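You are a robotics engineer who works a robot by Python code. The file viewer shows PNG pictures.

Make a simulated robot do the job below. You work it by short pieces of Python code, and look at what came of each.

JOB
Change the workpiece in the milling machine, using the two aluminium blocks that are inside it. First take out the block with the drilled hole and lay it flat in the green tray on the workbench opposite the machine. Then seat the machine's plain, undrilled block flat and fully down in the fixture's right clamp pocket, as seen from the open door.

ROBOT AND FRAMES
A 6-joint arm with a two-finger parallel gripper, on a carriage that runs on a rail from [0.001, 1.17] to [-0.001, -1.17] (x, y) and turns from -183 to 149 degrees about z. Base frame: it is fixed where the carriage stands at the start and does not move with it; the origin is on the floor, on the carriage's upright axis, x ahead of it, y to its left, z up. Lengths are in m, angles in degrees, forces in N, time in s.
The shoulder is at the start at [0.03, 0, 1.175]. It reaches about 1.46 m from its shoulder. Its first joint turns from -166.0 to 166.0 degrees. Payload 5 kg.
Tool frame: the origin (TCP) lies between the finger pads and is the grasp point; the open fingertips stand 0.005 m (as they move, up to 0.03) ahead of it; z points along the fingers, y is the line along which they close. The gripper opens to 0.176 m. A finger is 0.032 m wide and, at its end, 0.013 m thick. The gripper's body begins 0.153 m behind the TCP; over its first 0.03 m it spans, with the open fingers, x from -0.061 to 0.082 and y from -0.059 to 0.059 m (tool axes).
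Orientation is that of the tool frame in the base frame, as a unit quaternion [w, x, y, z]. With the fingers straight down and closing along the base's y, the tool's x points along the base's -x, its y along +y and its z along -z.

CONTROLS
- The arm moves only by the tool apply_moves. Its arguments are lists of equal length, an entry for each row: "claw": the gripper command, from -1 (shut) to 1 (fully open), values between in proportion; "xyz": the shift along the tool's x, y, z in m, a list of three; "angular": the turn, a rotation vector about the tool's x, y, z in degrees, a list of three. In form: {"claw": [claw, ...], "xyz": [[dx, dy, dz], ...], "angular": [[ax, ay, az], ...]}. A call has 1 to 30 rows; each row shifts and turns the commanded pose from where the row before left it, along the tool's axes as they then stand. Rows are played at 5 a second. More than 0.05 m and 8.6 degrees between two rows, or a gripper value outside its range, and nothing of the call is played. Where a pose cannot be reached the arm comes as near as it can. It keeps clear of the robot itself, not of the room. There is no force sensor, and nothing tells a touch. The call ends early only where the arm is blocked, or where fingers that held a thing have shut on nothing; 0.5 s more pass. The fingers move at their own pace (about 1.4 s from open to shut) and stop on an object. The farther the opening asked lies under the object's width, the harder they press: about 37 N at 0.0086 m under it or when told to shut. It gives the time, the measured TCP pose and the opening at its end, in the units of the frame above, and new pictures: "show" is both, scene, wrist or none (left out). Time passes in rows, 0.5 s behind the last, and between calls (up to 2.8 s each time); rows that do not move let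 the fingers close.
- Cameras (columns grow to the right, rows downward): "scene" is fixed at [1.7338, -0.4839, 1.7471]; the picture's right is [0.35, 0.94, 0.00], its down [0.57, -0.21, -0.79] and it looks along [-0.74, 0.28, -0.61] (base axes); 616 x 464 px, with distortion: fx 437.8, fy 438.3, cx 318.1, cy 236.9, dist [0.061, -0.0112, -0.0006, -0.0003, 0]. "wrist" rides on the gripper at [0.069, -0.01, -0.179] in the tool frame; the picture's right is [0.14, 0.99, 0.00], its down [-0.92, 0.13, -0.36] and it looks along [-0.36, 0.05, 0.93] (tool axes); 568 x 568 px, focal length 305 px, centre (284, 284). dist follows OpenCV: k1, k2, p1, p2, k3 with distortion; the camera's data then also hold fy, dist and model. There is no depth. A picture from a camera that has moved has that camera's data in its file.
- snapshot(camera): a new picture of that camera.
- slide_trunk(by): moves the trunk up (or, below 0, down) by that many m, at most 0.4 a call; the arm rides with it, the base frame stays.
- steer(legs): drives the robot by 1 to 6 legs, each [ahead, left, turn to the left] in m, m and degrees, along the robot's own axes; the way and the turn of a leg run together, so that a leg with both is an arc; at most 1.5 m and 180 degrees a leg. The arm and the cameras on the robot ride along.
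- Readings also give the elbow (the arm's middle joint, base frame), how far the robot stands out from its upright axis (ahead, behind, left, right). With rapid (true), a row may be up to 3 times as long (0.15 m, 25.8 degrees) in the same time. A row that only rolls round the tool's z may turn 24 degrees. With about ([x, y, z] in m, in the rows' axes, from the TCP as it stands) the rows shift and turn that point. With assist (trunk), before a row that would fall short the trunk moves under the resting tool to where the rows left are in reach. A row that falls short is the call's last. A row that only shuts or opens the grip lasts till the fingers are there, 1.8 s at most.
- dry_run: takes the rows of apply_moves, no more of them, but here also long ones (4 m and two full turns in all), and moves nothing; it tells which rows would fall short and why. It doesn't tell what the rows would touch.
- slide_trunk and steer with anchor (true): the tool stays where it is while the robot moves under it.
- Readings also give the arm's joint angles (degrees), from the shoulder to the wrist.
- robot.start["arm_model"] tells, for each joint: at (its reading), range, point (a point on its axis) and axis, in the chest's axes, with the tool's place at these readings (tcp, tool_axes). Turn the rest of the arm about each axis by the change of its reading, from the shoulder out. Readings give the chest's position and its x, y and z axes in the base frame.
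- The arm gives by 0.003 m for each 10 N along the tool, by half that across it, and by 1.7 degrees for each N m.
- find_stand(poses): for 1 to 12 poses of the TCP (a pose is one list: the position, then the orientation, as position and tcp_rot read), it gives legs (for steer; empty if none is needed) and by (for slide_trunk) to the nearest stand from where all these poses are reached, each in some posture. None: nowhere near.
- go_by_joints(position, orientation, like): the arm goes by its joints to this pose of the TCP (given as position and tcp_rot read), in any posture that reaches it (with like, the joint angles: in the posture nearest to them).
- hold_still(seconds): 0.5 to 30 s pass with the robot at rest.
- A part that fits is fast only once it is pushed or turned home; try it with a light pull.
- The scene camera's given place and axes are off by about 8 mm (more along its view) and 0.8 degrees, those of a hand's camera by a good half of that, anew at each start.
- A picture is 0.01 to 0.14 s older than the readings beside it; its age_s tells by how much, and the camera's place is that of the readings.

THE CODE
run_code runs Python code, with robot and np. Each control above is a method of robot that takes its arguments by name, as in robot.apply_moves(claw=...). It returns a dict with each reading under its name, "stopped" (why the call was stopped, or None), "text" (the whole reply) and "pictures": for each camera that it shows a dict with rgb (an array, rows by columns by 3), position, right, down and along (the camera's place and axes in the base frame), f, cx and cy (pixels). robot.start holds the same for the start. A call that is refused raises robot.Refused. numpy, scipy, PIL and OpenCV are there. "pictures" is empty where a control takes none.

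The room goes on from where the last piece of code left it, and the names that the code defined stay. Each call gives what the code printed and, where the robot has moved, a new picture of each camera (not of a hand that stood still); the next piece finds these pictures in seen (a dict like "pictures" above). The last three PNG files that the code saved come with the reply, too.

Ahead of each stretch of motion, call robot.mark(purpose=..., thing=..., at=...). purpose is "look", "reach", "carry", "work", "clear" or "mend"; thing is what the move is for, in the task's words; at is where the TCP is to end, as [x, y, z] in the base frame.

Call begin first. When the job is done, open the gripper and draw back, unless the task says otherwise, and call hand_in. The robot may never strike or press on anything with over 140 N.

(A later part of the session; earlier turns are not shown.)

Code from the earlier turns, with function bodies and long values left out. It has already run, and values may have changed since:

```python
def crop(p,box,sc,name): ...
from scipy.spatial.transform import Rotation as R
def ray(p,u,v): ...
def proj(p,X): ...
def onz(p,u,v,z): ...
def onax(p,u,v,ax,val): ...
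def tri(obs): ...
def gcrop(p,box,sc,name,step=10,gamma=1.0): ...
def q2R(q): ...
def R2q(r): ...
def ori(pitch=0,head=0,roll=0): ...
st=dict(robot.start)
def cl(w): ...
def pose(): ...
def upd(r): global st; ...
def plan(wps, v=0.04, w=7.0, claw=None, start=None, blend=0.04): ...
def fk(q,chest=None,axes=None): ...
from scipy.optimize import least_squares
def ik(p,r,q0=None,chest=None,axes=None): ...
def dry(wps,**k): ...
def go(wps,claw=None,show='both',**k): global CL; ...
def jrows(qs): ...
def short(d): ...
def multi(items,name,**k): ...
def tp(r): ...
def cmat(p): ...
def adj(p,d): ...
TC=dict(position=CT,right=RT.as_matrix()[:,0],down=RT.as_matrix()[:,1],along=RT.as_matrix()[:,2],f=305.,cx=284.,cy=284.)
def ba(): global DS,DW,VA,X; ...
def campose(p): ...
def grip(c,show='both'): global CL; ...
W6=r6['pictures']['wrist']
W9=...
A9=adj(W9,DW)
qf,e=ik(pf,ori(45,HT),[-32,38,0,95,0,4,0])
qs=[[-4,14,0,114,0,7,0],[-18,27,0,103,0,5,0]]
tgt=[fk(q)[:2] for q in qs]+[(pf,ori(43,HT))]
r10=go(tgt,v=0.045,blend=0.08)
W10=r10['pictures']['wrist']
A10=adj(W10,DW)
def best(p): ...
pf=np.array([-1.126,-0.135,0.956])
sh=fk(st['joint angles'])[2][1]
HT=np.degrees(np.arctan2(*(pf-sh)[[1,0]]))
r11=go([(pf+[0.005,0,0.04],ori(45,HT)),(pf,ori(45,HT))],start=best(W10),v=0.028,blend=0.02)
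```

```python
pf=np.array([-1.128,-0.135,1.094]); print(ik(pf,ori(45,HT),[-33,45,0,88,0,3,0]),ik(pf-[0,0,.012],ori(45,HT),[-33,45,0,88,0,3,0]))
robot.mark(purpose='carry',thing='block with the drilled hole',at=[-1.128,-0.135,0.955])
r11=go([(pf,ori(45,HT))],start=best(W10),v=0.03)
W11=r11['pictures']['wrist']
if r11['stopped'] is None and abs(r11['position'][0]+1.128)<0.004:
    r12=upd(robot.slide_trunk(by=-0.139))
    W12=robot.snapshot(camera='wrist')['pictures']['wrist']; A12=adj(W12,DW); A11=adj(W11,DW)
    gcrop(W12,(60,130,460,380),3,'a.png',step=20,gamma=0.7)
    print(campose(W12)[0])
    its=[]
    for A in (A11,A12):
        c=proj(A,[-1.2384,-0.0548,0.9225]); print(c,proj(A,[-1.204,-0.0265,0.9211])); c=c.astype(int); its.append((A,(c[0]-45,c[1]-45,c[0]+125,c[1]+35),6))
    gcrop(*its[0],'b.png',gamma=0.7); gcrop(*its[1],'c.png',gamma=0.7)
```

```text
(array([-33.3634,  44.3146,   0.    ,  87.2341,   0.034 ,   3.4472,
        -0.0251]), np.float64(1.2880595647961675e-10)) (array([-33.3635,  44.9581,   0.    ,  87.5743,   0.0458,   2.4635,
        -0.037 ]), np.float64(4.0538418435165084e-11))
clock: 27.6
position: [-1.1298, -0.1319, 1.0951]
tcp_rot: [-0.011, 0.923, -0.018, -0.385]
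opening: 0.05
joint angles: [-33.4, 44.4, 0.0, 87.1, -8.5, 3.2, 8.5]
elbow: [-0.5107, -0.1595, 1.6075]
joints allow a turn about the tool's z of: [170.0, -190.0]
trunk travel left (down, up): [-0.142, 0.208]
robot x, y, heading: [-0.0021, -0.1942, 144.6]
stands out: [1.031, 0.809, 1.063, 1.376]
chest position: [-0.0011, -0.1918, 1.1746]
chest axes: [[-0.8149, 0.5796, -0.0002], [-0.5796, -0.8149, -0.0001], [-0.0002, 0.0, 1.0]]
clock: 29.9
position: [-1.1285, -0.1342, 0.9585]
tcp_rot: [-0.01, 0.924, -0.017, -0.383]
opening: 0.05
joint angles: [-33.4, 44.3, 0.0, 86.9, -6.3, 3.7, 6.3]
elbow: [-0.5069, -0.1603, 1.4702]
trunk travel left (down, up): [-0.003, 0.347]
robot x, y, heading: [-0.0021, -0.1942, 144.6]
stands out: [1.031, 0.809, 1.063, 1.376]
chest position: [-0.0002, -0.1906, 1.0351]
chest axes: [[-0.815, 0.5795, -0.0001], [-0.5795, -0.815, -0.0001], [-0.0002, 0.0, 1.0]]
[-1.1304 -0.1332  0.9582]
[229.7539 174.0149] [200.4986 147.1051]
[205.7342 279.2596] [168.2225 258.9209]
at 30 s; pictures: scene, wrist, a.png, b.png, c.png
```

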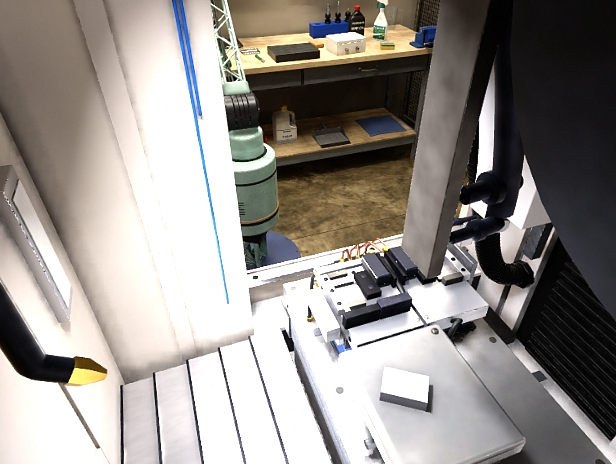

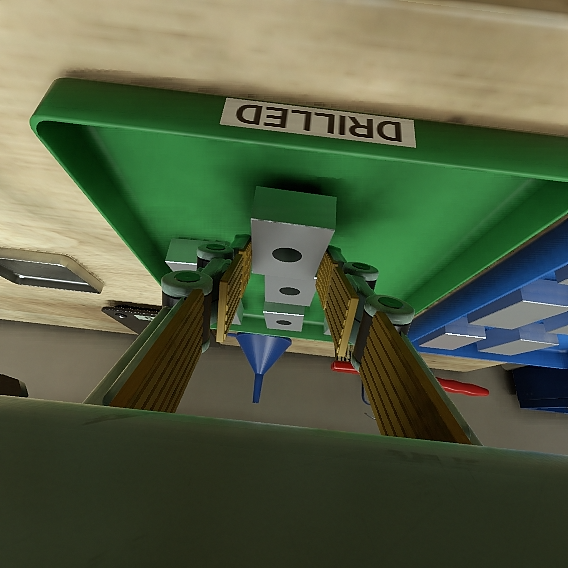

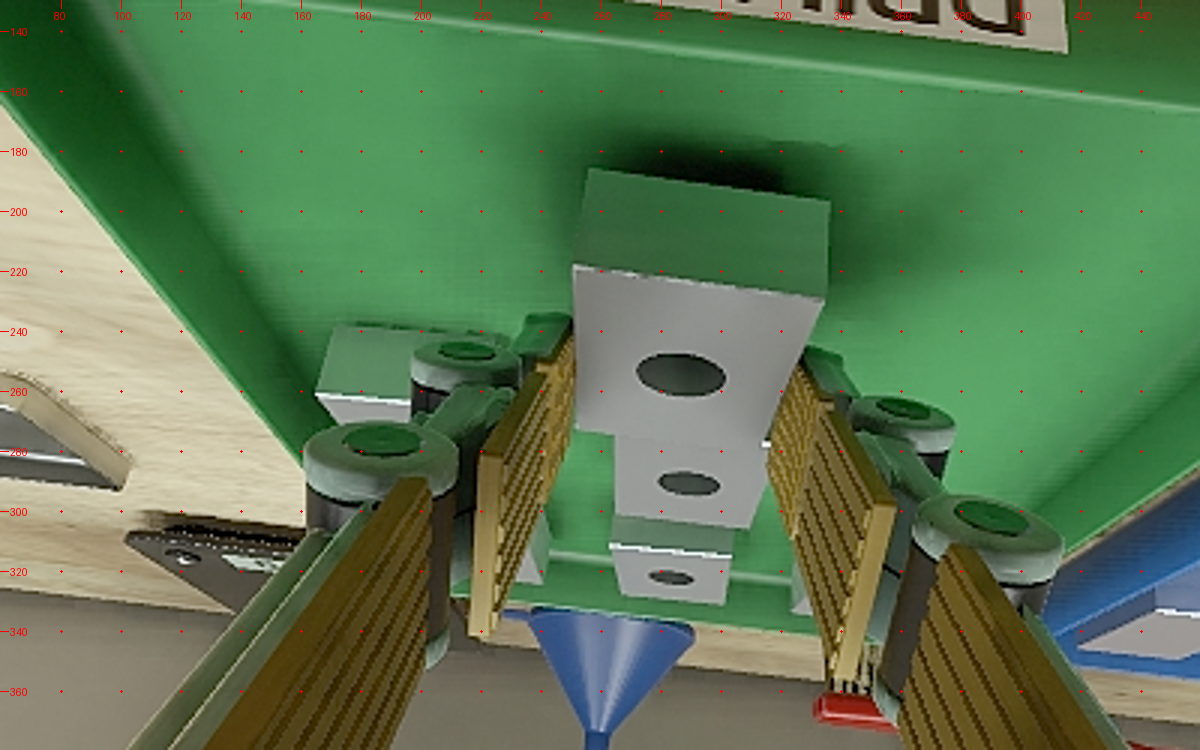

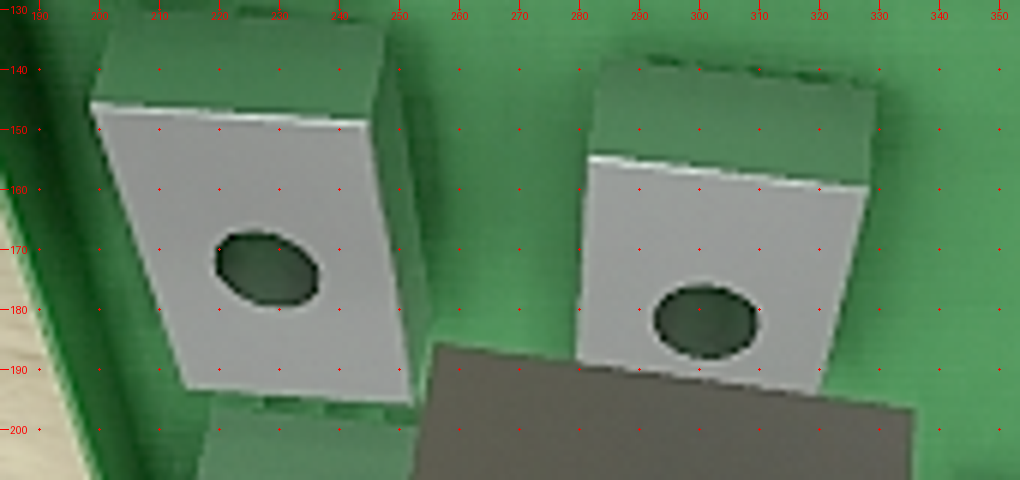

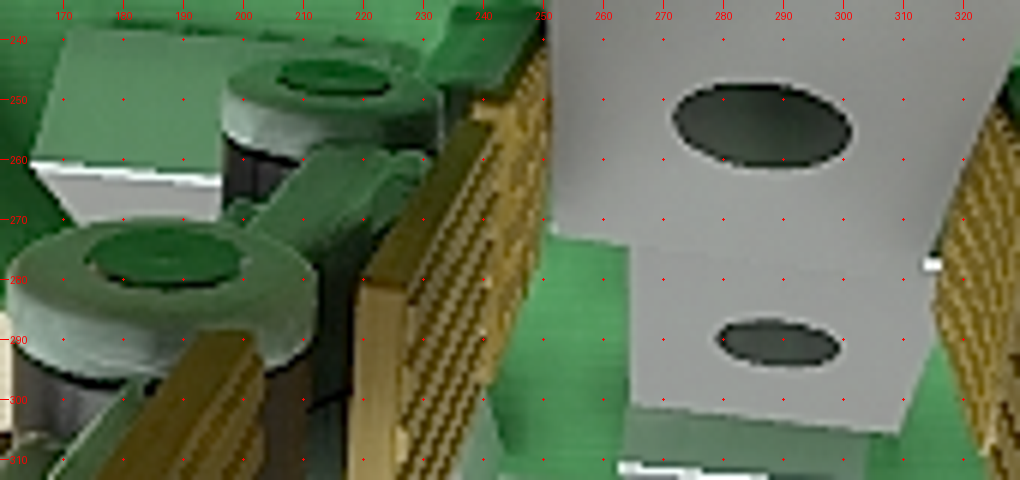

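```python
a=tri([(A11,301,182),(A12,289,290.6)]); b=tri([(A11,198.3,146),(A12,164.3,260.8)]); c=tri([(A11,328.3,159.7),(A12,316.8,277.7)]); print(a,b,c,sep='\n')
# held block: fit its pose in the tool frame
BC=np.array([[-.0375,-.025,0],[.0375,-.025,0],[.0375,.025,0],[-.0375,.025,0],[-.0375,-.025,-.025],[.0375,-.025,-.025],[.0375,.025,-.025],[-.0375,.025,-.025]])
def fitblock(obs,x0,flat=False):
    def f(x):
        Rr=R.from_euler('zyx',x[3:6],degrees=True); r=[proj(c,Rr.apply(BC[i])+x[:3])-uv for c,i,uv in obs]
        return np.concatenate(r+[x[4:6]*(100 if flat else 0)])
    s=least_squares(f,x0,x_scale=[.001]*3+[1]*3); return s.x,np.round(s.fun[:-2],1)
H0={0:(250.6,218.3),1:(251.5,272.3),2:(312.5,280.3),3:(334.3,229),4:(255.6,185.5),7:(336.2,196.5)}
print(fitblock([(A12,i,uv) for i,uv in H0.items()],[-1.138,-0.133,0.938,178,0,0]))
print(fitblock([(adj(W6,DW),i,uv) for i,uv in H0.items()],[1.14,-0.196,1.118,0,0,0]))
```

```text
(array([-1.2332, -0.1398,  0.9264]), [array([-0.,  0.]), array([0., 0.])])
(array([-1.1975, -0.0265,  0.9265]), [array([-0.2, -0. ]), array([0.2, 0.1])])
(array([-1.1949, -0.1633,  0.9267]), [array([-1.4, -0. ]), array([1.7, 0.2])])
(array([ -1.1409,  -0.1328,   0.9369, 177.9553,   0.1468,   0.4546]), array([-0.1,  0.1,  0.1,  0.3, -0.1, -0.1,  0.1,  0.6,  0.5, -0.5, -0.6,
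       -0.5]))
(array([ 1.1418, -0.1961,  1.1169, -0.0313, -0.1394, -0.2398]), array([-0.1,  0.1,  0.1,  0.3, -0.1, -0.1,  0.1,  0.6,  0.5, -0.5, -0.6,
       -0.5]))
at 30 s; pictures: none, as the robot has not moved
```

```python
p,r=pose()
robot.mark(purpose='carry',thing='block with the drilled hole',at=(p+[0,0,-0.012]).tolist())
r13=go([(p+[0.001,0,-0.012],r)],v=0.007)
W13=r13['pictures']['wrist']
robot.mark(purpose='clear',thing='block with the drilled hole',at=(p+[0,0,0.127]).tolist())
r14=grip(cl(0.078)); W14=r14['pictures']['wrist']
multi([(W13,(230,165,360,310),4),(W14,(230,165,360,310),4)],'a.png',gamma=0.7)
if r14['opening']>0.07:
    r15=upd(robot.slide_trunk(by=0.139)); W15=robot.snapshot(camera='wrist')['pictures']['wrist']
    gcrop(W15,(200,0,420,200),5,'b.png',gamma=0.7)
```

```text
clock: 30.9
position: [-1.1284, -0.1341, 0.9478]
tcp_rot: [-0.009, 0.923, -0.018, -0.384]
opening: 0.05
joint angles: [-33.4, 44.8, 0.0, 87.5, -7.5, 2.5, 7.6]
elbow: [-0.5156, -0.1572, 1.4643]
joints allow a turn about the tool's z of: [180.0, -200.0]
trunk travel left (down, up): [-0.003, 0.347]
robot x, y, heading: [-0.0021, -0.1942, 144.6]
stands out: [1.031, 0.809, 1.063, 1.376]
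chest position: [0.0, -0.1906, 1.0351]
chest axes: [[-0.8149, 0.5796, 0.0001], [-0.5796, -0.8149, 0.0001], [0.0001, 0.0, 1.0]]
clock: 31.6
position: [-1.129, -0.135, 0.9454]
tcp_rot: [-0.009, 0.923, -0.019, -0.384]
opening: 0.0774
joint angles: [-33.4, 44.9, 0.0, 87.5, -7.7, 2.5, 7.8]
elbow: [-0.5165, -0.1571, 1.4619]
joints allow a turn about the tool's z of: [180.0, -200.0]
trunk travel left (down, up): [-0.003, 0.347]
robot x, y, heading: [-0.0021, -0.1943, 144.6]
stands out: [1.031, 0.809, 1.063, 1.376]
chest position: [-0.0001, -0.1907, 1.035]
chest axes: [[-0.815, 0.5794, 0.0], [-0.5794, -0.815, 0.0], [0.0, 0.0, 1.0]]
clock: 33.9
position: [-1.1295, -0.1345, 1.084]
tcp_rot: [-0.009, 0.923, -0.019, -0.384]
opening: 0.0774
joint angles: [-33.4, 45.0, 0.0, 87.4, -7.5, 2.5, 7.6]
elbow: [-0.5158, -0.1566, 1.6001]
trunk travel left (down, up): [-0.142, 0.208]
robot x, y, heading: [-0.0021, -0.1942, 144.6]
stands out: [1.031, 0.809, 1.063, 1.376]
chest position: [-0.0, -0.1917, 1.1745]
chest axes: [[-0.815, 0.5795, 0.0], [-0.5795, -0.815, 0.0], [0.0, 0.0, 1.0]]
at 34 s; pictures: scene, wrist, a.png, b.png
```

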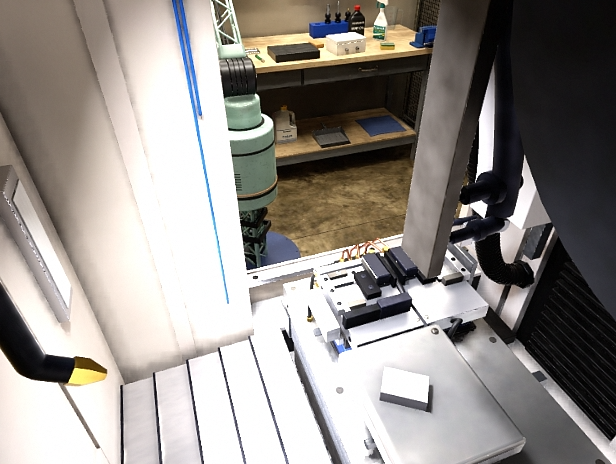

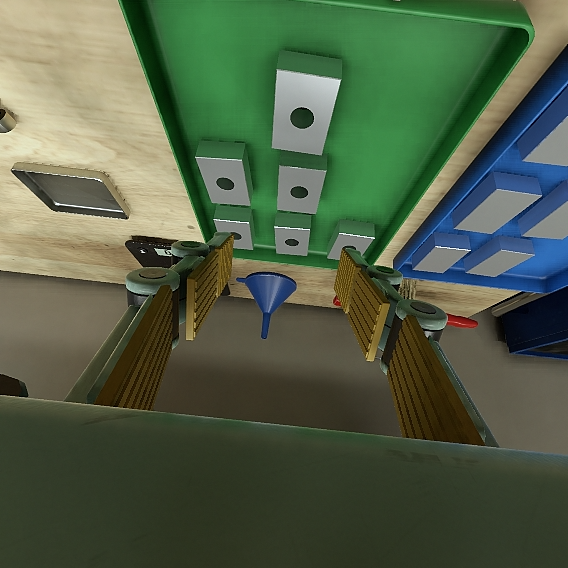

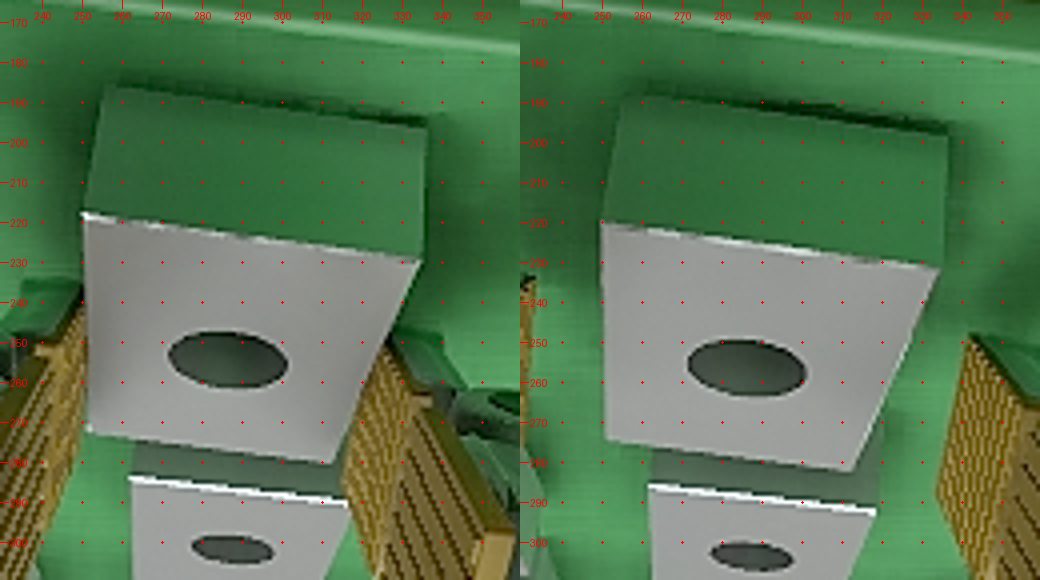

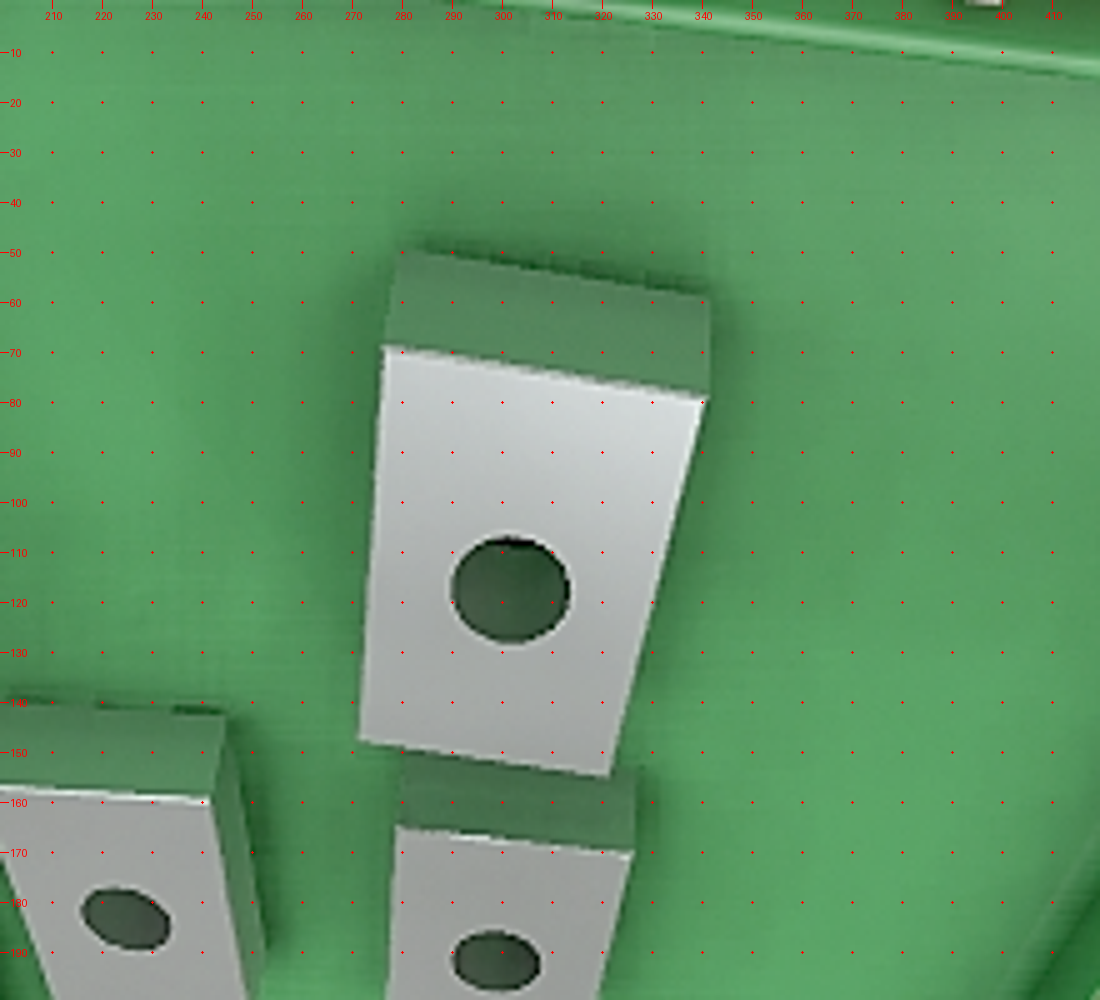

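```python
qs=[[-20,29,0,100,0,6,0],[-4,14,0,113,0,8,0],[0,1,0,125,0,9,0]]
tgt=[fk(q)[:2] for q in qs]
robot.mark(purpose='clear',thing='block with the drilled hole',at=tgt[-1][0].tolist())
r16=go(tgt,v=0.045,blend=0.08,claw=cl(0.108),show='none')
if r16['stopped'] is None and np.linalg.norm(np.array(r16['position'])-tgt[-1][0])<0.02:
    robot.mark(purpose='reach',thing='plain, undrilled block',at=[0.725,-0.194,1.35])
    r17=upd(robot.steer(legs=[[0,0,-146.5]]))
# quasi-static model of a fingertip nudge, for planning only
def simpush(C,th,path,mu=0.8,c=0.024):
    C=np.array(C,float); th=np.radians(th); path=np.array(path)
    P=np.concatenate([np.linspace(path[i],path[i+1],200,endpoint=False) for i in range(len(path)-1)]); s=None
    for a,b in zip(P[:-1],P[1:]):
        M=np.array([[np.cos(th),-np.sin(th)],[np.sin(th),np.cos(th)]]); r=M.T@(a-C); v=M.T@(b-a)
        if r[1]>0.025+1e-5 or abs(r[0])>0.0375 or v[1]>=0: continue
        v[1]+=r[1]-0.025; s=r[0]; j=np.array([-r[1],r[0]]); G=np.eye(2)+np.outer(j,j)/c**2; f=np.linalg.solve(G,v)
        if abs(f[0])>mu*-f[1]:
            f=np.array([np.sign(f[0])*mu,-1.]); f*=v[1]/(G@f)[1]
        C+=M@f; th+=j@f/c**2
    return C,round(np.degrees(th),1),s
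for path in [[(1.375,-0.160),(1.402,-0.168),(1.417,-0.184),(1.420,-0.196)],[(1.375,-0.160),(1.40,-0.167),(1.412,-0.180),(1.416,-0.198)]]:
    for mu in [0.3,1.0]:
        for c in [0.024,0.045]: print(mu,c,simpush((1.391,-0.203),55,path,mu,c))
```

```text
clock: 38.4
position: [-0.5945, 0.2307, 1.3479]
tcp_rot: [-0.118, 0.881, -0.279, -0.363]
opening: 0.1083
joint angles: [0.0, 1.0, 0.0, 124.8, -0.3, 9.3, -0.1]
elbow: [-0.0719, -0.1399, 1.8237]
joints allow a turn about the tool's z of: [170.0, -180.0]
trunk travel left (down, up): [-0.142, 0.208]
robot x, y, heading: [-0.0021, -0.1943, 144.6]
stands out: [1.031, 0.809, 1.063, 1.376]
chest position: [-0.0, -0.1917, 1.1746]
chest axes: [[-0.815, 0.5795, -0.0001], [-0.5795, -0.815, 0.0001], [0.0, 0.0001, 1.0]]
clock: 44.7
position: [0.7279, -0.2242, 1.349]
tcp_rot: [0.382, 0.019, 0.924, -0.008]
opening: 0.1083
joint angles: [0.1, 1.0, 0.0, 124.8, 1.0, 9.3, -1.3]
elbow: [0.0841, -0.1962, 1.8218]
trunk travel left (down, up): [-0.141, 0.209]
robot x, y, heading: [-0.003, -0.1942, -2.6]
stands out: [0.758, 0.247, 1.596, 1.213]
chest position: [-0.0, -0.1919, 1.1746]
chest axes: [[0.9989, -0.0467, 0.0], [0.0467, 0.9989, 0.0001], [0.0, -0.0001, 1.0]]
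0.3 0.024 (array([ 1.3967, -0.2232]), np.float64(5.3), np.float64(0.025711683139358815))
0.3 0.045 (array([ 1.4092, -0.2309]), np.float64(29.8), np.float64(0.026790592407463454))
1.0 0.024 (array([ 1.394 , -0.2254]), np.float64(9.1), np.float64(0.030356654104869596))
1.0 0.045 (array([ 1.4069, -0.233 ]), np.float64(31.1), np.float64(0.03034091299815543))
0.3 0.024 (array([ 1.3964, -0.2253]), np.float64(6.5), np.float64(0.02259130792609202))
0.3 0.045 (array([ 1.4085, -0.2318]), np.float64(31.5), np.float64(0.024100059246547564))
1.0 0.024 (array([ 1.3918, -0.2291]), np.float64(13.0), np.float64(0.03058190527353452))
1.0 0.045 (array([ 1.4044, -0.2357]), np.float64(33.7), np.float64(0.030569054807234652))
at 45 s; pictures: scene, wrist
```

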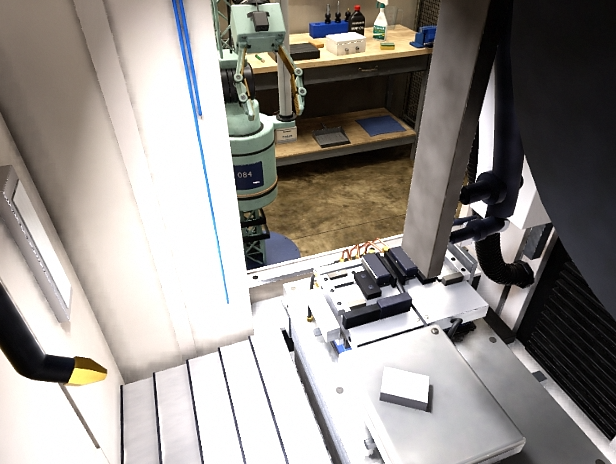

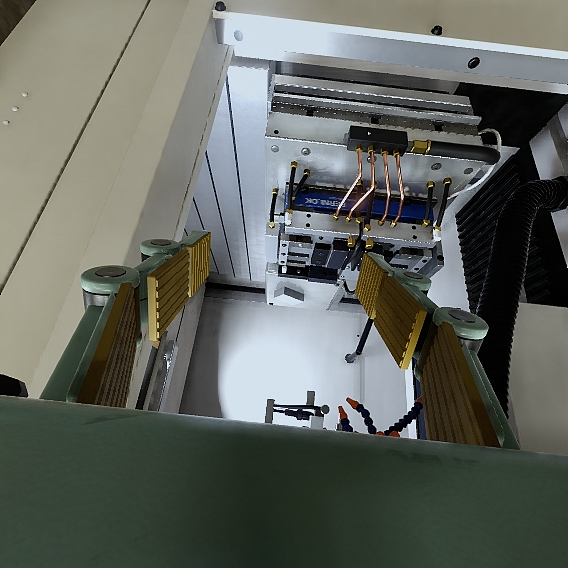

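```python
from scipy.optimize import minimize_scalar
def simpull(C,th,path,sup):
    # sticking finger contact on the block's right long face, least friction work
    C=np.array(C,float); th=np.radians(th); path=np.array(path); r=None; worst=[]
    P=np.concatenate([np.linspace(path[i],path[i+1],40,endpoint=False) for i in range(len(path)-1)])
    for a,b in zip(P[:-1],P[1:]):
        M=np.array([[np.cos(th),-np.sin(th)],[np.sin(th),np.cos(th)]]); rr=M.T@(a-C); v=M.T@(b-a)
        if r is None:
            if rr[1]<-0.025: continue
            r=rr
        J=np.c_[-(sup-r)[:,1],(sup-r)[:,0]]
        w=minimize_scalar(lambda w:np.linalg.norm(v+w*J,axis=1).sum(),bounds=(-.1,.1),method='bounded',options={'xatol':1e-7}).x
        u=v+w*J; F=(u/np.linalg.norm(u,axis=1)[:,None]).sum(0); worst.append(F[0]/F[1])
        C+=M@(v+w*np.array([r[1],-r[0]])); th+=w
    return C,round(np.degrees(th),1),r,np.round([min(worst),max(worst)],2)
s4=BC[:4,:2]; su=np.array([(x,y) for x in np.linspace(-.033,.033,8) for y in np.linspace(-.021,.021,6)])
for path in [[(1.405,-0.243),(1.37,-0.230),(1.350,-0.212),(1.342,-0.198)],[(1.405,-0.243),(1.37,-0.233),(1.345,-0.215),(1.335,-0.203)],[(1.405,-0.243),(1.37,-0.233),(1.345,-0.215)]]:
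    for sup in (s4,su): print(simpull((1.391,-0.203),55,path,sup))
def tcp_for(corner,pitch,head,op,side,tipz):
    return np.array(corner)-ori(pitch,head).apply([0.0157,side*op/2,tipz])
for t in [53,55,57]:
    p=tcp_for([1.423,-0.243,1.102],t,0,0.108,-1,0.027); print(t,p,ik(p,ori(t),[0,70,0,25,0,30,0]),ik(p+[0,0,.03],ori(t),[0,70,0,25,0,30,0]))
tgt=[([1.2,-0.191,1.22],ori(45)),([1.375,-0.189,1.172],ori(56))]
robot.mark(purpose='reach',thing='plain, undrilled block',at=tgt[-1][0])
r18=go(tgt,v=0.045)
W18=r18['pictures']['wrist']; S18=r18['pictures']['scene']; A18=adj(W18,DW)
gcrop(W18,(190,140,390,310),5,'a.png',gamma=1.3)
for k in ['p1','p2','p3','p4','p1b','p2b','p4b']: print(k,proj(A18,X[k]))
```

```text
(array([ 1.3658, -0.1701]), np.float64(8.2), array([-0.0273, -0.0245]), array([-0.27,  0.11]))
(array([ 1.3749, -0.1814]), np.float64(-14.7), array([-0.0273, -0.0245]), array([-1.81,  0.36]))
(array([ 1.3605, -0.1754]), np.float64(6.1), array([-0.028 , -0.0249]), array([-1.75, -0.  ]))
(array([ 1.3696, -0.1877]), np.float64(-17.6), array([-0.028 , -0.0249]), array([-14.88,   0.24]))
(array([ 1.3652, -0.1833]), np.float64(16.9), array([-0.028 , -0.0249]), array([-0.34, -0.  ]))
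(array([ 1.3743, -0.1909]), np.float64(-1.3), array([-0.028 , -0.0249]), array([-7.66,  0.24]))
53 [ 1.4109 -0.189   1.1308] (array([-2.8947, 78.0828,  0.    ,  9.4124, -0.2801, 39.2988,  0.3504]), np.float64(0.001734912253960886)) (array([-2.8945, 76.6625,  0.    ,  9.4125, -0.2721, 40.2951,  0.3399]), np.float64(0.005283198367133353))
55 [ 1.4099 -0.189   1.1303] (array([-2.8964, 73.0825,  0.    , 22.2682, -0.3727, 29.6476,  0.4522]), np.float64(1.7851766966371911e-09)) (array([-2.8966, 73.6771,  0.    , 17.2317, -0.3287, 34.0893,  0.4009]), np.float64(5.359597443908534e-09))
57 [ 1.4089 -0.189   1.1299] (array([-2.8979, 70.8248,  0.    , 28.7729, -0.4787, 23.4007,  0.5614]), np.float64(1.0727781390320665e-11)) (array([-2.8981, 70.4391,  0.    , 26.0301, -0.4255, 26.5292,  0.5031]), np.float64(8.689548141177658e-11))
clock: 49.0
position: [1.3746, -0.1897, 1.1719]
tcp_rot: [0.467, -0.001, 0.884, -0.001]
opening: 0.1083
joint angles: [-2.8, 63.6, 0.0, 39.6, -0.7, 21.0, 0.7]
elbow: [0.6318, -0.1919, 1.4203]
joints allow a turn about the tool's z of: [170.0, -170.0]
trunk travel left (down, up): [-0.141, 0.209]
robot x, y, heading: [-0.003, -0.1942, -2.5]
stands out: [1.406, 0.247, 1.596, 1.213]
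chest position: [-0.0, -0.1918, 1.1746]
chest axes: [[0.9989, -0.046, 0.0], [0.046, 0.9989, 0.0001], [0.0, 0.0, 1.0]]
p1 [250.675  162.3975]
p2 [335.3662 210.179 ]
p3 [292.7243 226.5467]
p4 [214.1214 190.0341]
p1b [255.4648 130.111 ]
p2b [336.9803 180.8162]
p4b [218.747  162.6756]
at 49 s; pictures: scene, wrist, a.png
```

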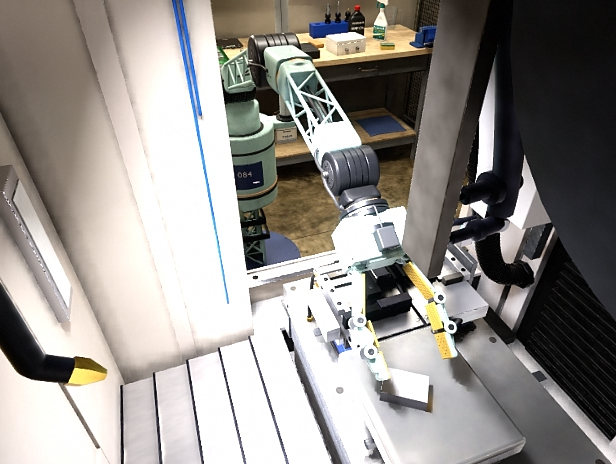

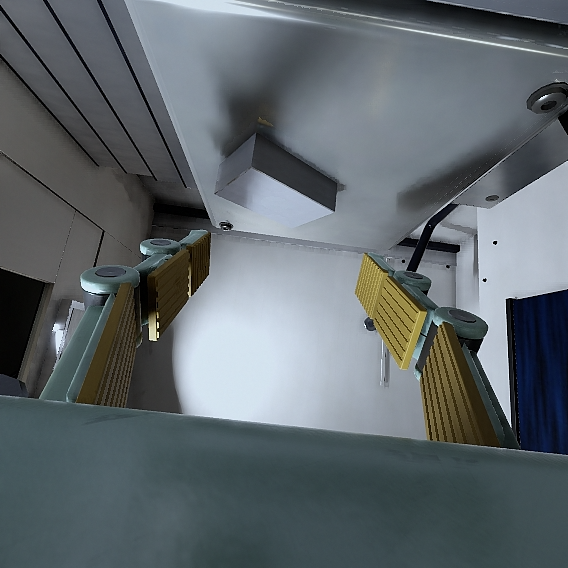

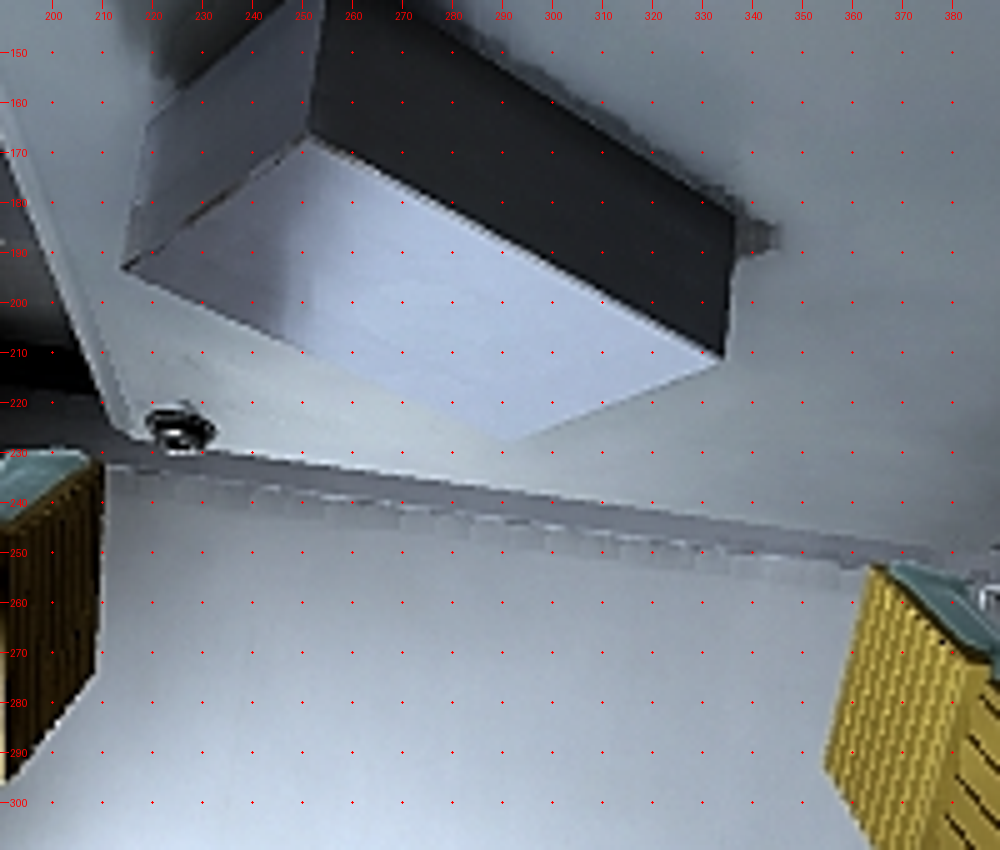

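```python
AS=adj(S18,DS)
# corners: 0=p4, 1=p3, 2=p2, 3=p1
ow=[(A18,0,(214,193)),(A18,1,(291,228)),(A18,2,(334.5,211.7)),(A18,3,(251,166.3)),(A18,4,(218.7,164.5)),(A18,6,(337,183))]
os_=[(AS,0,(379.8,391.5)),(AS,1,(427.3,402.5)),(AS,2,(428.8,375.3)),(AS,3,(383.3,365.2))]
print(fitblock(ow,[1.39,-.2,1.114,55,0,0])); print(fitblock(ow,[1.39,-.2,1.114,55,0,0],True)); xb,e=fitblock(ow+os_,[1.39,-.2,1.114,55,0,0],True); print(xb,e)
print(R.from_euler('zyx',xb[3:],degrees=True).apply(BC[:4])+xb[:3])
T=adj(TC,DW); print(onax(T,210.3,231.5,1,-.05415),onax(T,363.5,252.3,1,.05415),onax(T,354.5,293,1,.05415))
print(campose(W18)[0],pose()[0])
for uv in [(215,227),(115,0),(390,250)]: print(onz(A18,*uv,1.089))
```

```text
(array([ 1.3934, -0.2033,  1.1141, 54.9694, -0.4963, -0.1919]), array([-0.2,  0.8,  0.2,  0.4, -0.3,  0.3,  0.1, -0.1,  0.6, -0.8, -0.3,
       -0.6]))
(array([ 1.3934, -0.2034,  1.1142, 55.0142, -0.0001, -0.    ]), array([-0.3,  0.6,  0.2,  0.1, -0.3,  0.5, -0.1,  0.4,  0.6, -1.1, -0.1,
       -0.6]))
[ 1.3918 -0.2034  1.115  55.0374 -0.0001 -0.    ] [-0.8  0.7  0.3  0.3  0.1  0.7 -0.4  0.2  0.1 -1.3  0.3 -0.7  0.2 -0.3
  0.1 -0.1  0.3  0.4  0.8  0.5]
[[ 1.3908 -0.2484  1.115 ]
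 [ 1.4338 -0.1869  1.115 ]
 [ 1.3928 -0.1583  1.115 ]
 [ 1.3498 -0.2198  1.115 ]]
[ 0.0163 -0.0541  0.0239] [0.0158 0.0541 0.0255] [-0.0151  0.0541  0.0235]
[ 1.3753 -0.1903  1.1727] [ 1.3746 -0.1897  1.1719]
[ 1.5224 -0.2708  1.089 ]
[ 1.2873 -0.2771  1.089 ]
[ 1.5184 -0.0639  1.089 ]
at 49 s; pictures: none, as the robot has not moved
```

```python
t=57; Rp=ori(t); back=0.0123*np.tan(np.radians(t))
cp=lambda x,y: tcp_for([x+back,y,1.102],t,0,0.1083,-1,0.0245)
a=cp(1.404,-0.2425); print(a)
st0=best(W18)
rows1,o1=plan([(a+[-0.003,0,0.022],Rp),(a,Rp)],start=st0,v=0.018,blend=0.008)
wp=[(cp(*c),Rp) for c in [(1.371,-0.2315),(1.351,-0.214),(1.344,-0.202)]]
rows2,o2=plan(wp,start=(a,Rp),v=0.009,blend=0.008)
rows={k:rows1[k]+rows2[k] for k in rows1}; d=robot.dry_run(**rows); print(len(rows['claw']),d['text'])
if not short(d):
    robot.mark(purpose='work',thing='plain, undrilled block',at=wp[-1][0].tolist())
    r19=upd(robot.apply_moves(**rows,show='both'))
    W19=r19['pictures']['wrist']; S19=r19['pictures']['scene']; A19=adj(W19,DW)
    gcrop(W19,(170,150,330,290),6,'a.png',gamma=0.9); gcrop(S19,(360,330,470,420),9,'b.png',gamma=1.5)
```

```text
[ 1.4109 -0.1883  1.1285]
15 every row is in reach
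clock: 53.0
position: [1.3504, -0.1492, 1.1273]
tcp_rot: [0.478, 0.0, 0.878, 0.001]
opening: 0.1083
joint angles: [-5.0, 61.2, 0.0, 51.5, -11.1, 10.4, 12.3]
elbow: [0.6184, -0.1721, 1.4476]
joints allow a turn about the tool's z of: [160.0, -190.0]
trunk travel left (down, up): [-0.141, 0.209]
robot x, y, heading: [-0.003, -0.1942, -2.5]
stands out: [1.38, 0.247, 1.596, 1.213]
chest position: [-0.0001, -0.1917, 1.1746]
chest axes: [[0.9989, -0.0459, 0.0001], [0.0459, 0.9989, 0.0], [-0.0001, 0.0, 1.0]]
at 53 s; pictures: scene, wrist, a.png, b.png
```

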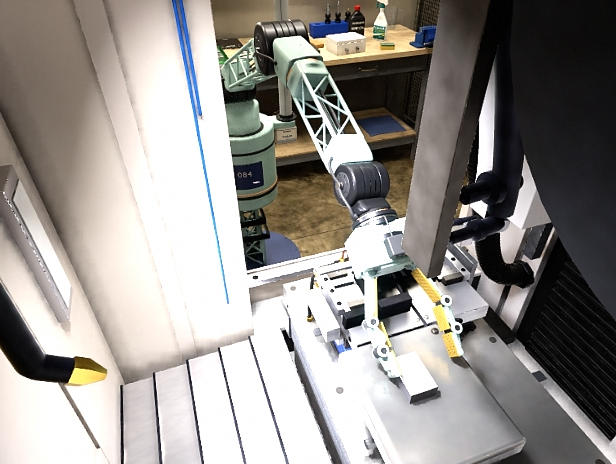

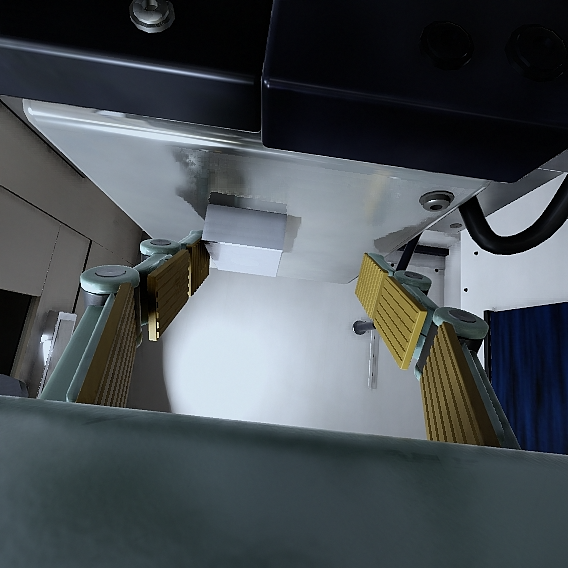

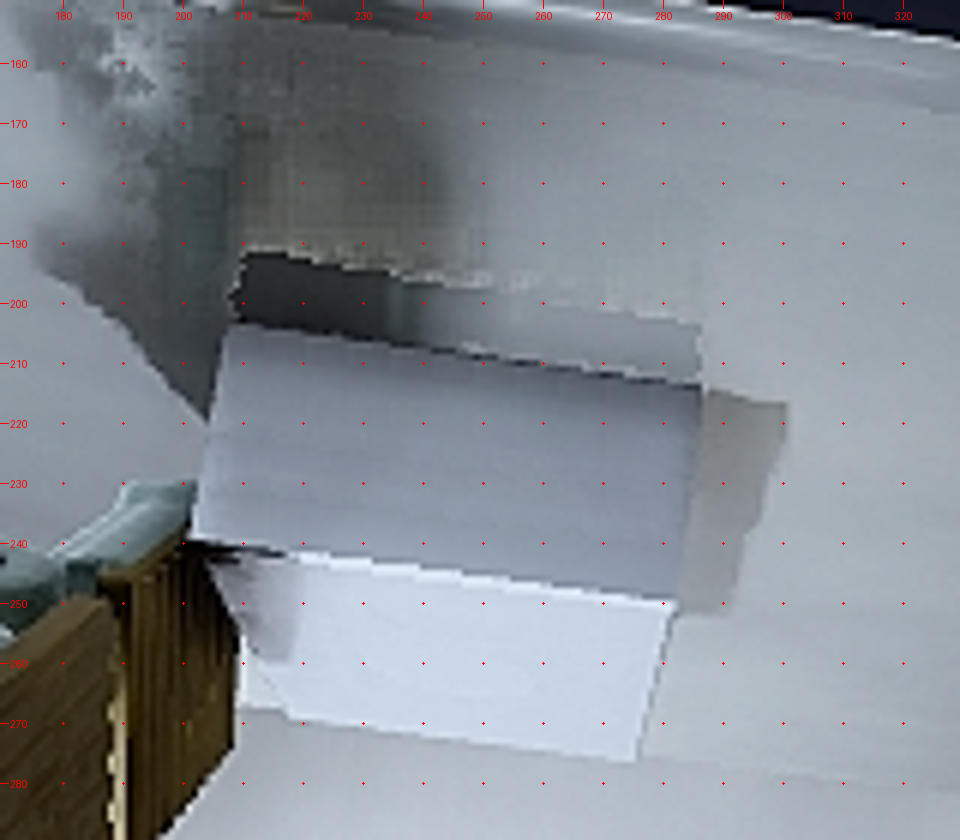

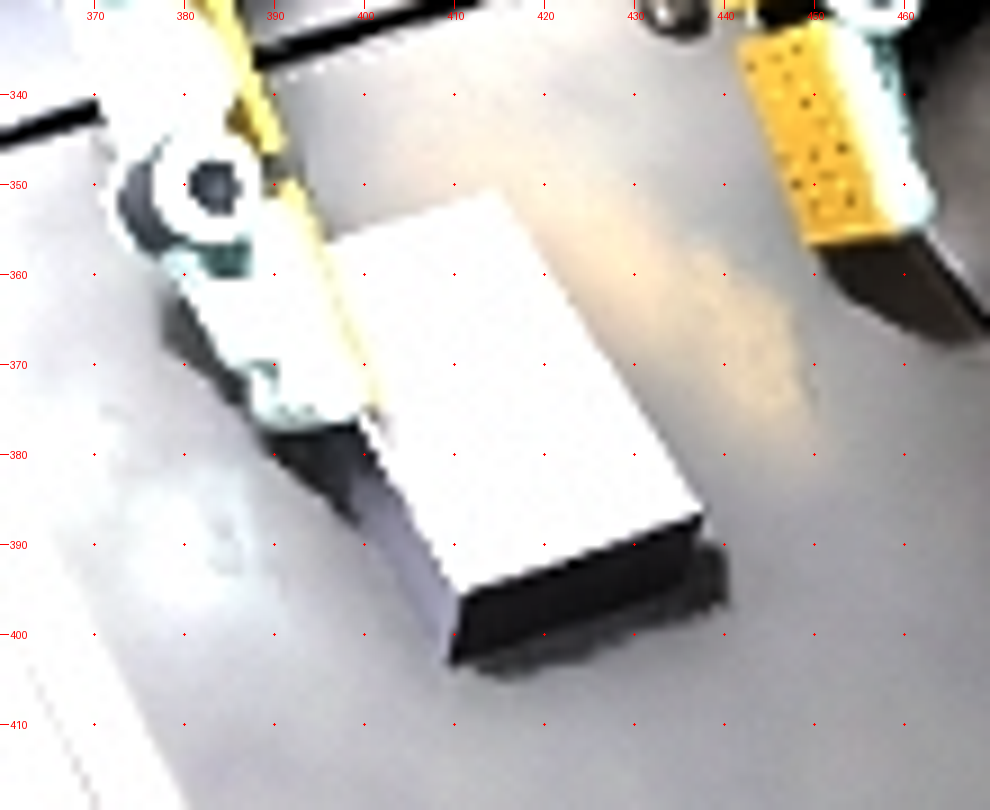

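```python
ow=[(A19,0,(201.2,239.5)),(A19,1,(218,269)),(A19,2,(275.3,276.5)),(A19,3,(282,249.7)),(A19,4,(207.5,203.2)),(A19,7,(286.3,213.7))]
os_=[(AS,1,(410.7,395.3)),(AS,2,(437.7,386.2)),(AS,3,(414,350.3)),(AS,5,(409.5,403.7))]
print(fitblock(ow,[1.37,-.18,1.114,0,0,0],True)); print(fitblock(os_,[1.37,-.18,1.114,0,0,0],True)); xb,e=fitblock(ow+os_,[1.37,-.18,1.114,0,0,0],True); print(xb,e)
print(campose(W19)[0],pose()[0])
for t in [45,46,47,48,50]:
    p=tcp_for([xb[0],xb[1],xb[2]-0.012],t,xb[3],0,0,0.0302); print(t,p,ik(p,ori(t,xb[3])),ik(p+[0,0,0.02],ori(t,xb[3]))[0][3],ik(np.array([1.13,-0.1965,1.1385]),ori(t),[0,42,0,86,0,5,0])[0])
```

```text
(array([ 1.3796, -0.1809,  1.1137, -0.3456, -0.0001, -0.0001]), array([ 0. ,  0.4, -0.1, -0.4,  0.4, -0.3, -0.4,  1. ,  0.4, -0.7, -0.2,
       -0.1]))
(array([ 1.3742, -0.1781,  1.1106,  0.1117,  0.    ,  0.    ]), array([ 0.3, -0.1,  0. , -0.4,  0.1,  0.2, -0.4,  0.3]))
[ 1.3769 -0.1805  1.1146 -0.1998 -0.0001 -0.0001] [-0.6  0.5 -0.2  0.   1.   0.1  0.1  1.3 -0.1 -1.1  0.5 -0.5 -0.   0.3
  0.   0.1  0.1  0.3 -0.8  0.7]
[ 1.3506 -0.1514  1.1273] [ 1.3504 -0.1492  1.1273]
45 [ 1.3667 -0.1805  1.1351] (array([-3.3243, 71.3784,  0.    , 20.2952, -0.9201, 43.3367,  1.3092]), np.float64(5.7535599425899376e-11)) 14.908584422210424 [-2.4    41.8248  0.     86.2494  1.341   6.931  -1.4889]
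46 [ 1.3661 -0.1805  1.1349] (array([-3.3281, 69.538 ,  0.    , 25.1061, -1.0175, 39.367 ,  1.4179]), np.float64(7.061627297213544e-12)) 22.036007600500085 [-2.3989 41.7201  0.     87.0763  1.8221  5.2095 -1.9704]
47 [ 1.3656 -0.1805  1.1347] (array([-3.3318, 68.2106,  0.    , 28.716 , -1.1192, 36.0852,  1.5267]), np.float64(5.128713682939461e-10)) 26.354691250453325 [-2.3977 41.6312  0.     87.8849  2.7776  3.4913 -2.9263]
48 [ 1.365  -0.1805  1.1345] (array([-3.3356, 67.1481,  0.    , 31.7143, -1.2304, 33.1503,  1.6431]), np.float64(5.560353778413428e-13)) 29.73960090373503 [-2.3963 41.558   0.     88.6749  5.5837  1.7786 -5.7331]
50 [ 1.3639 -0.1805  1.1341] (array([-3.3429, 65.492 ,  0.    , 36.6484, -1.4963, 27.8744,  1.9162]), np.float64(4.0527790013515955e-11)) 35.11497452315376 [-2.3955 41.4583  0.     90.2027 -6.1264 -1.6671  5.9772]
at 53 s; pictures: none, as the robot has not moved
```

```python
TP=46
pg=tcp_for([1.3783,-0.1803,1.1140-0.012],TP,-0.2,0,0,0.0302); print(pg)
rows,_=plan([(pg,ori(TP,-0.2))],start=best(W19),v=0.013,w=4)
rows['claw'][-1]=cl(0.072); d=robot.dry_run(**rows); print(len(rows['claw']),d['text'])
if not short(d):
    robot.mark(purpose='reach',thing='plain, undrilled block',at=pg.tolist())
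    r20=upd(robot.apply_moves(**rows,show='both')); CL=cl(0.072)
    W20=r20['pictures']['wrist']; S20=r20['pictures']['scene']
    gcrop(W20,(205,165,375,315),6,'a.png',gamma=0.9)
```

```text
[ 1.3675 -0.1803  1.1343]
4 every row is in reach
clock: 54.6
position: [1.3674, -0.1795, 1.1331]
tcp_rot: [0.392, 0.003, 0.92, 0.0]
opening: 0.0716
joint angles: [-3.4, 69.7, 0.0, 25.1, -1.0, 39.1, 1.5]
elbow: [0.6519, -0.185, 1.3577]
joints allow a turn about the tool's z of: [170.0, -170.0]
trunk travel left (down, up): [-0.141, 0.209]
robot x, y, heading: [-0.003, -0.1942, -2.5]
stands out: [1.4, 0.247, 1.596, 1.213]
chest position: [0.0001, -0.1917, 1.1746]
chest axes: [[0.9989, -0.046, 0.0], [0.046, 0.9989, 0.0], [0.0, 0.0, 1.0]]
at 55 s; pictures: scene, wrist, a.png
```

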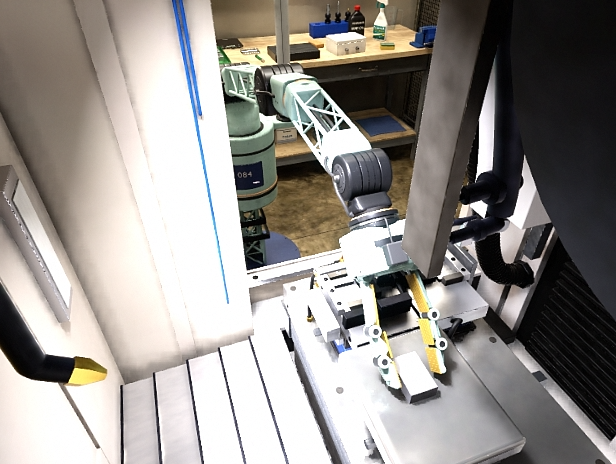

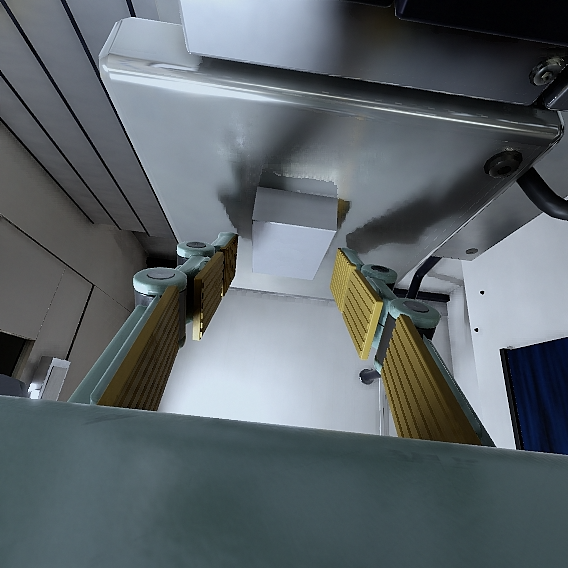

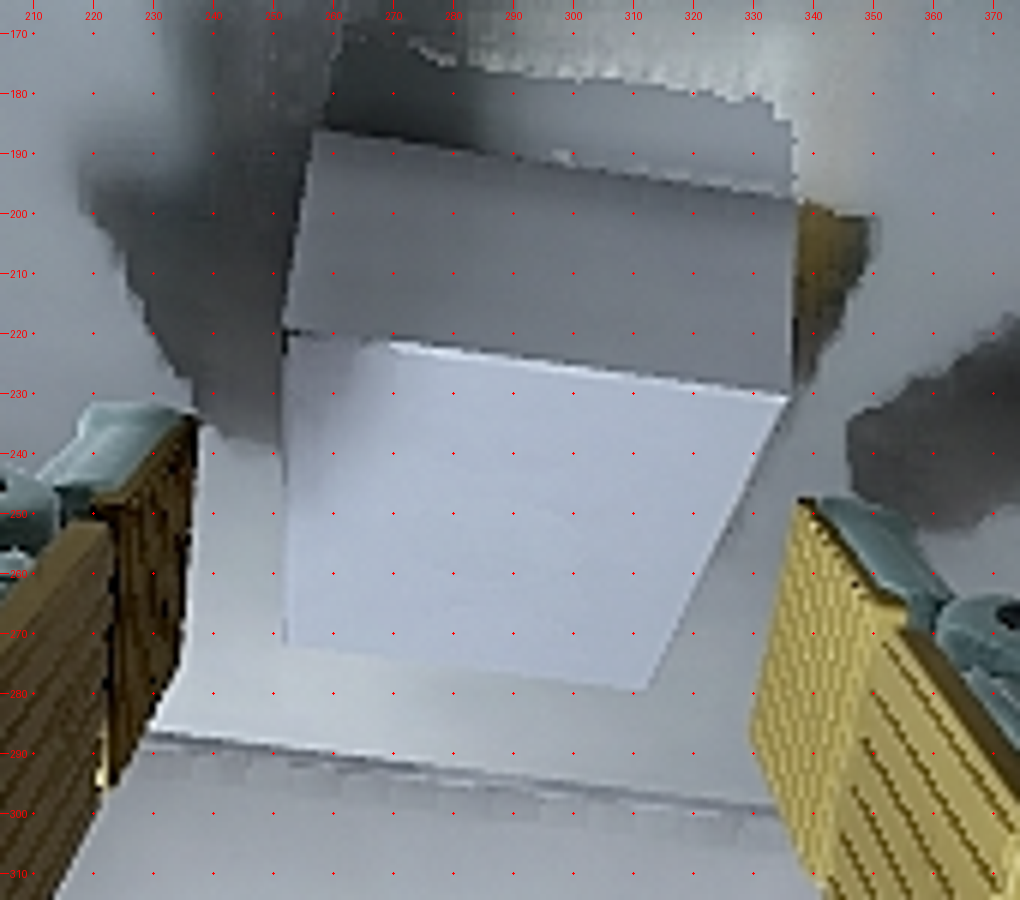

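```python
robot.mark(purpose='reach',thing='plain, undrilled block',at=pg.tolist())
r21=grip(-1); W21=r21['pictures']['wrist']
if abs(r21['opening']-0.05)<0.003:
    p,r=best(W21); Rs=ori(TP)
    tgt=[(p+[-0.002,0,0.016],r),([1.32,-0.185,1.195],Rs),([1.145,-0.1963,1.195],Rs),([1.131,-0.1963,1.178],Rs),([1.131,-0.1963,1.158],Rs)]
    robot.mark(purpose='carry',thing='plain, undrilled block',at=tgt[-1][0])
    r22=go(tgt,start=(p,r),v=0.024,blend=0.012)
    W22=r22['pictures']['wrist']; S22=r22['pictures']['scene']
    gcrop(W22,(215,130,385,300),6,'a.png',gamma=0.8); gcrop(S22,(305,245,395,325),11,'b.png',gamma=2)
    print(campose(W22)[0])
```

```text
clock: 55.8
position: [1.3674, -0.1794, 1.1334]
tcp_rot: [0.392, 0.003, 0.92, 0.0]
opening: 0.05
joint angles: [-3.4, 69.6, 0.0, 25.1, -1.0, 39.0, 1.6]
elbow: [0.6519, -0.185, 1.3577]
joints allow a turn about the tool's z of: [170.0, -170.0]
trunk travel left (down, up): [-0.141, 0.209]
robot x, y, heading: [-0.003, -0.1942, -2.5]
stands out: [1.4, 0.247, 1.596, 1.213]
chest position: [-0.0, -0.1917, 1.1746]
chest axes: [[0.9989, -0.046, 0.0], [0.046, 0.9989, 0.0], [0.0, 0.0, 1.0]]
clock: 59.1
position: [1.132, -0.1967, 1.1569]
tcp_rot: [0.388, 0.001, 0.922, -0.003]
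opening: 0.05
joint angles: [-2.5, 41.0, 0.0, 85.6, -2.0, 7.8, 1.9]
elbow: [0.4908, -0.195, 1.6343]
joints allow a turn about the tool's z of: [180.0, -170.0]
trunk travel left (down, up): [-0.141, 0.209]
robot x, y, heading: [-0.003, -0.1942, -2.5]
stands out: [1.166, 0.247, 1.596, 1.213]
chest position: [0.0001, -0.1917, 1.1746]
chest axes: [[0.9989, -0.046, -0.0001], [0.046, 0.9989, 0.0], [0.0001, 0.0, 1.0]]
[ 1.1335 -0.1973  1.1587]
at 59 s; pictures: scene, wrist, a.png, b.png
```

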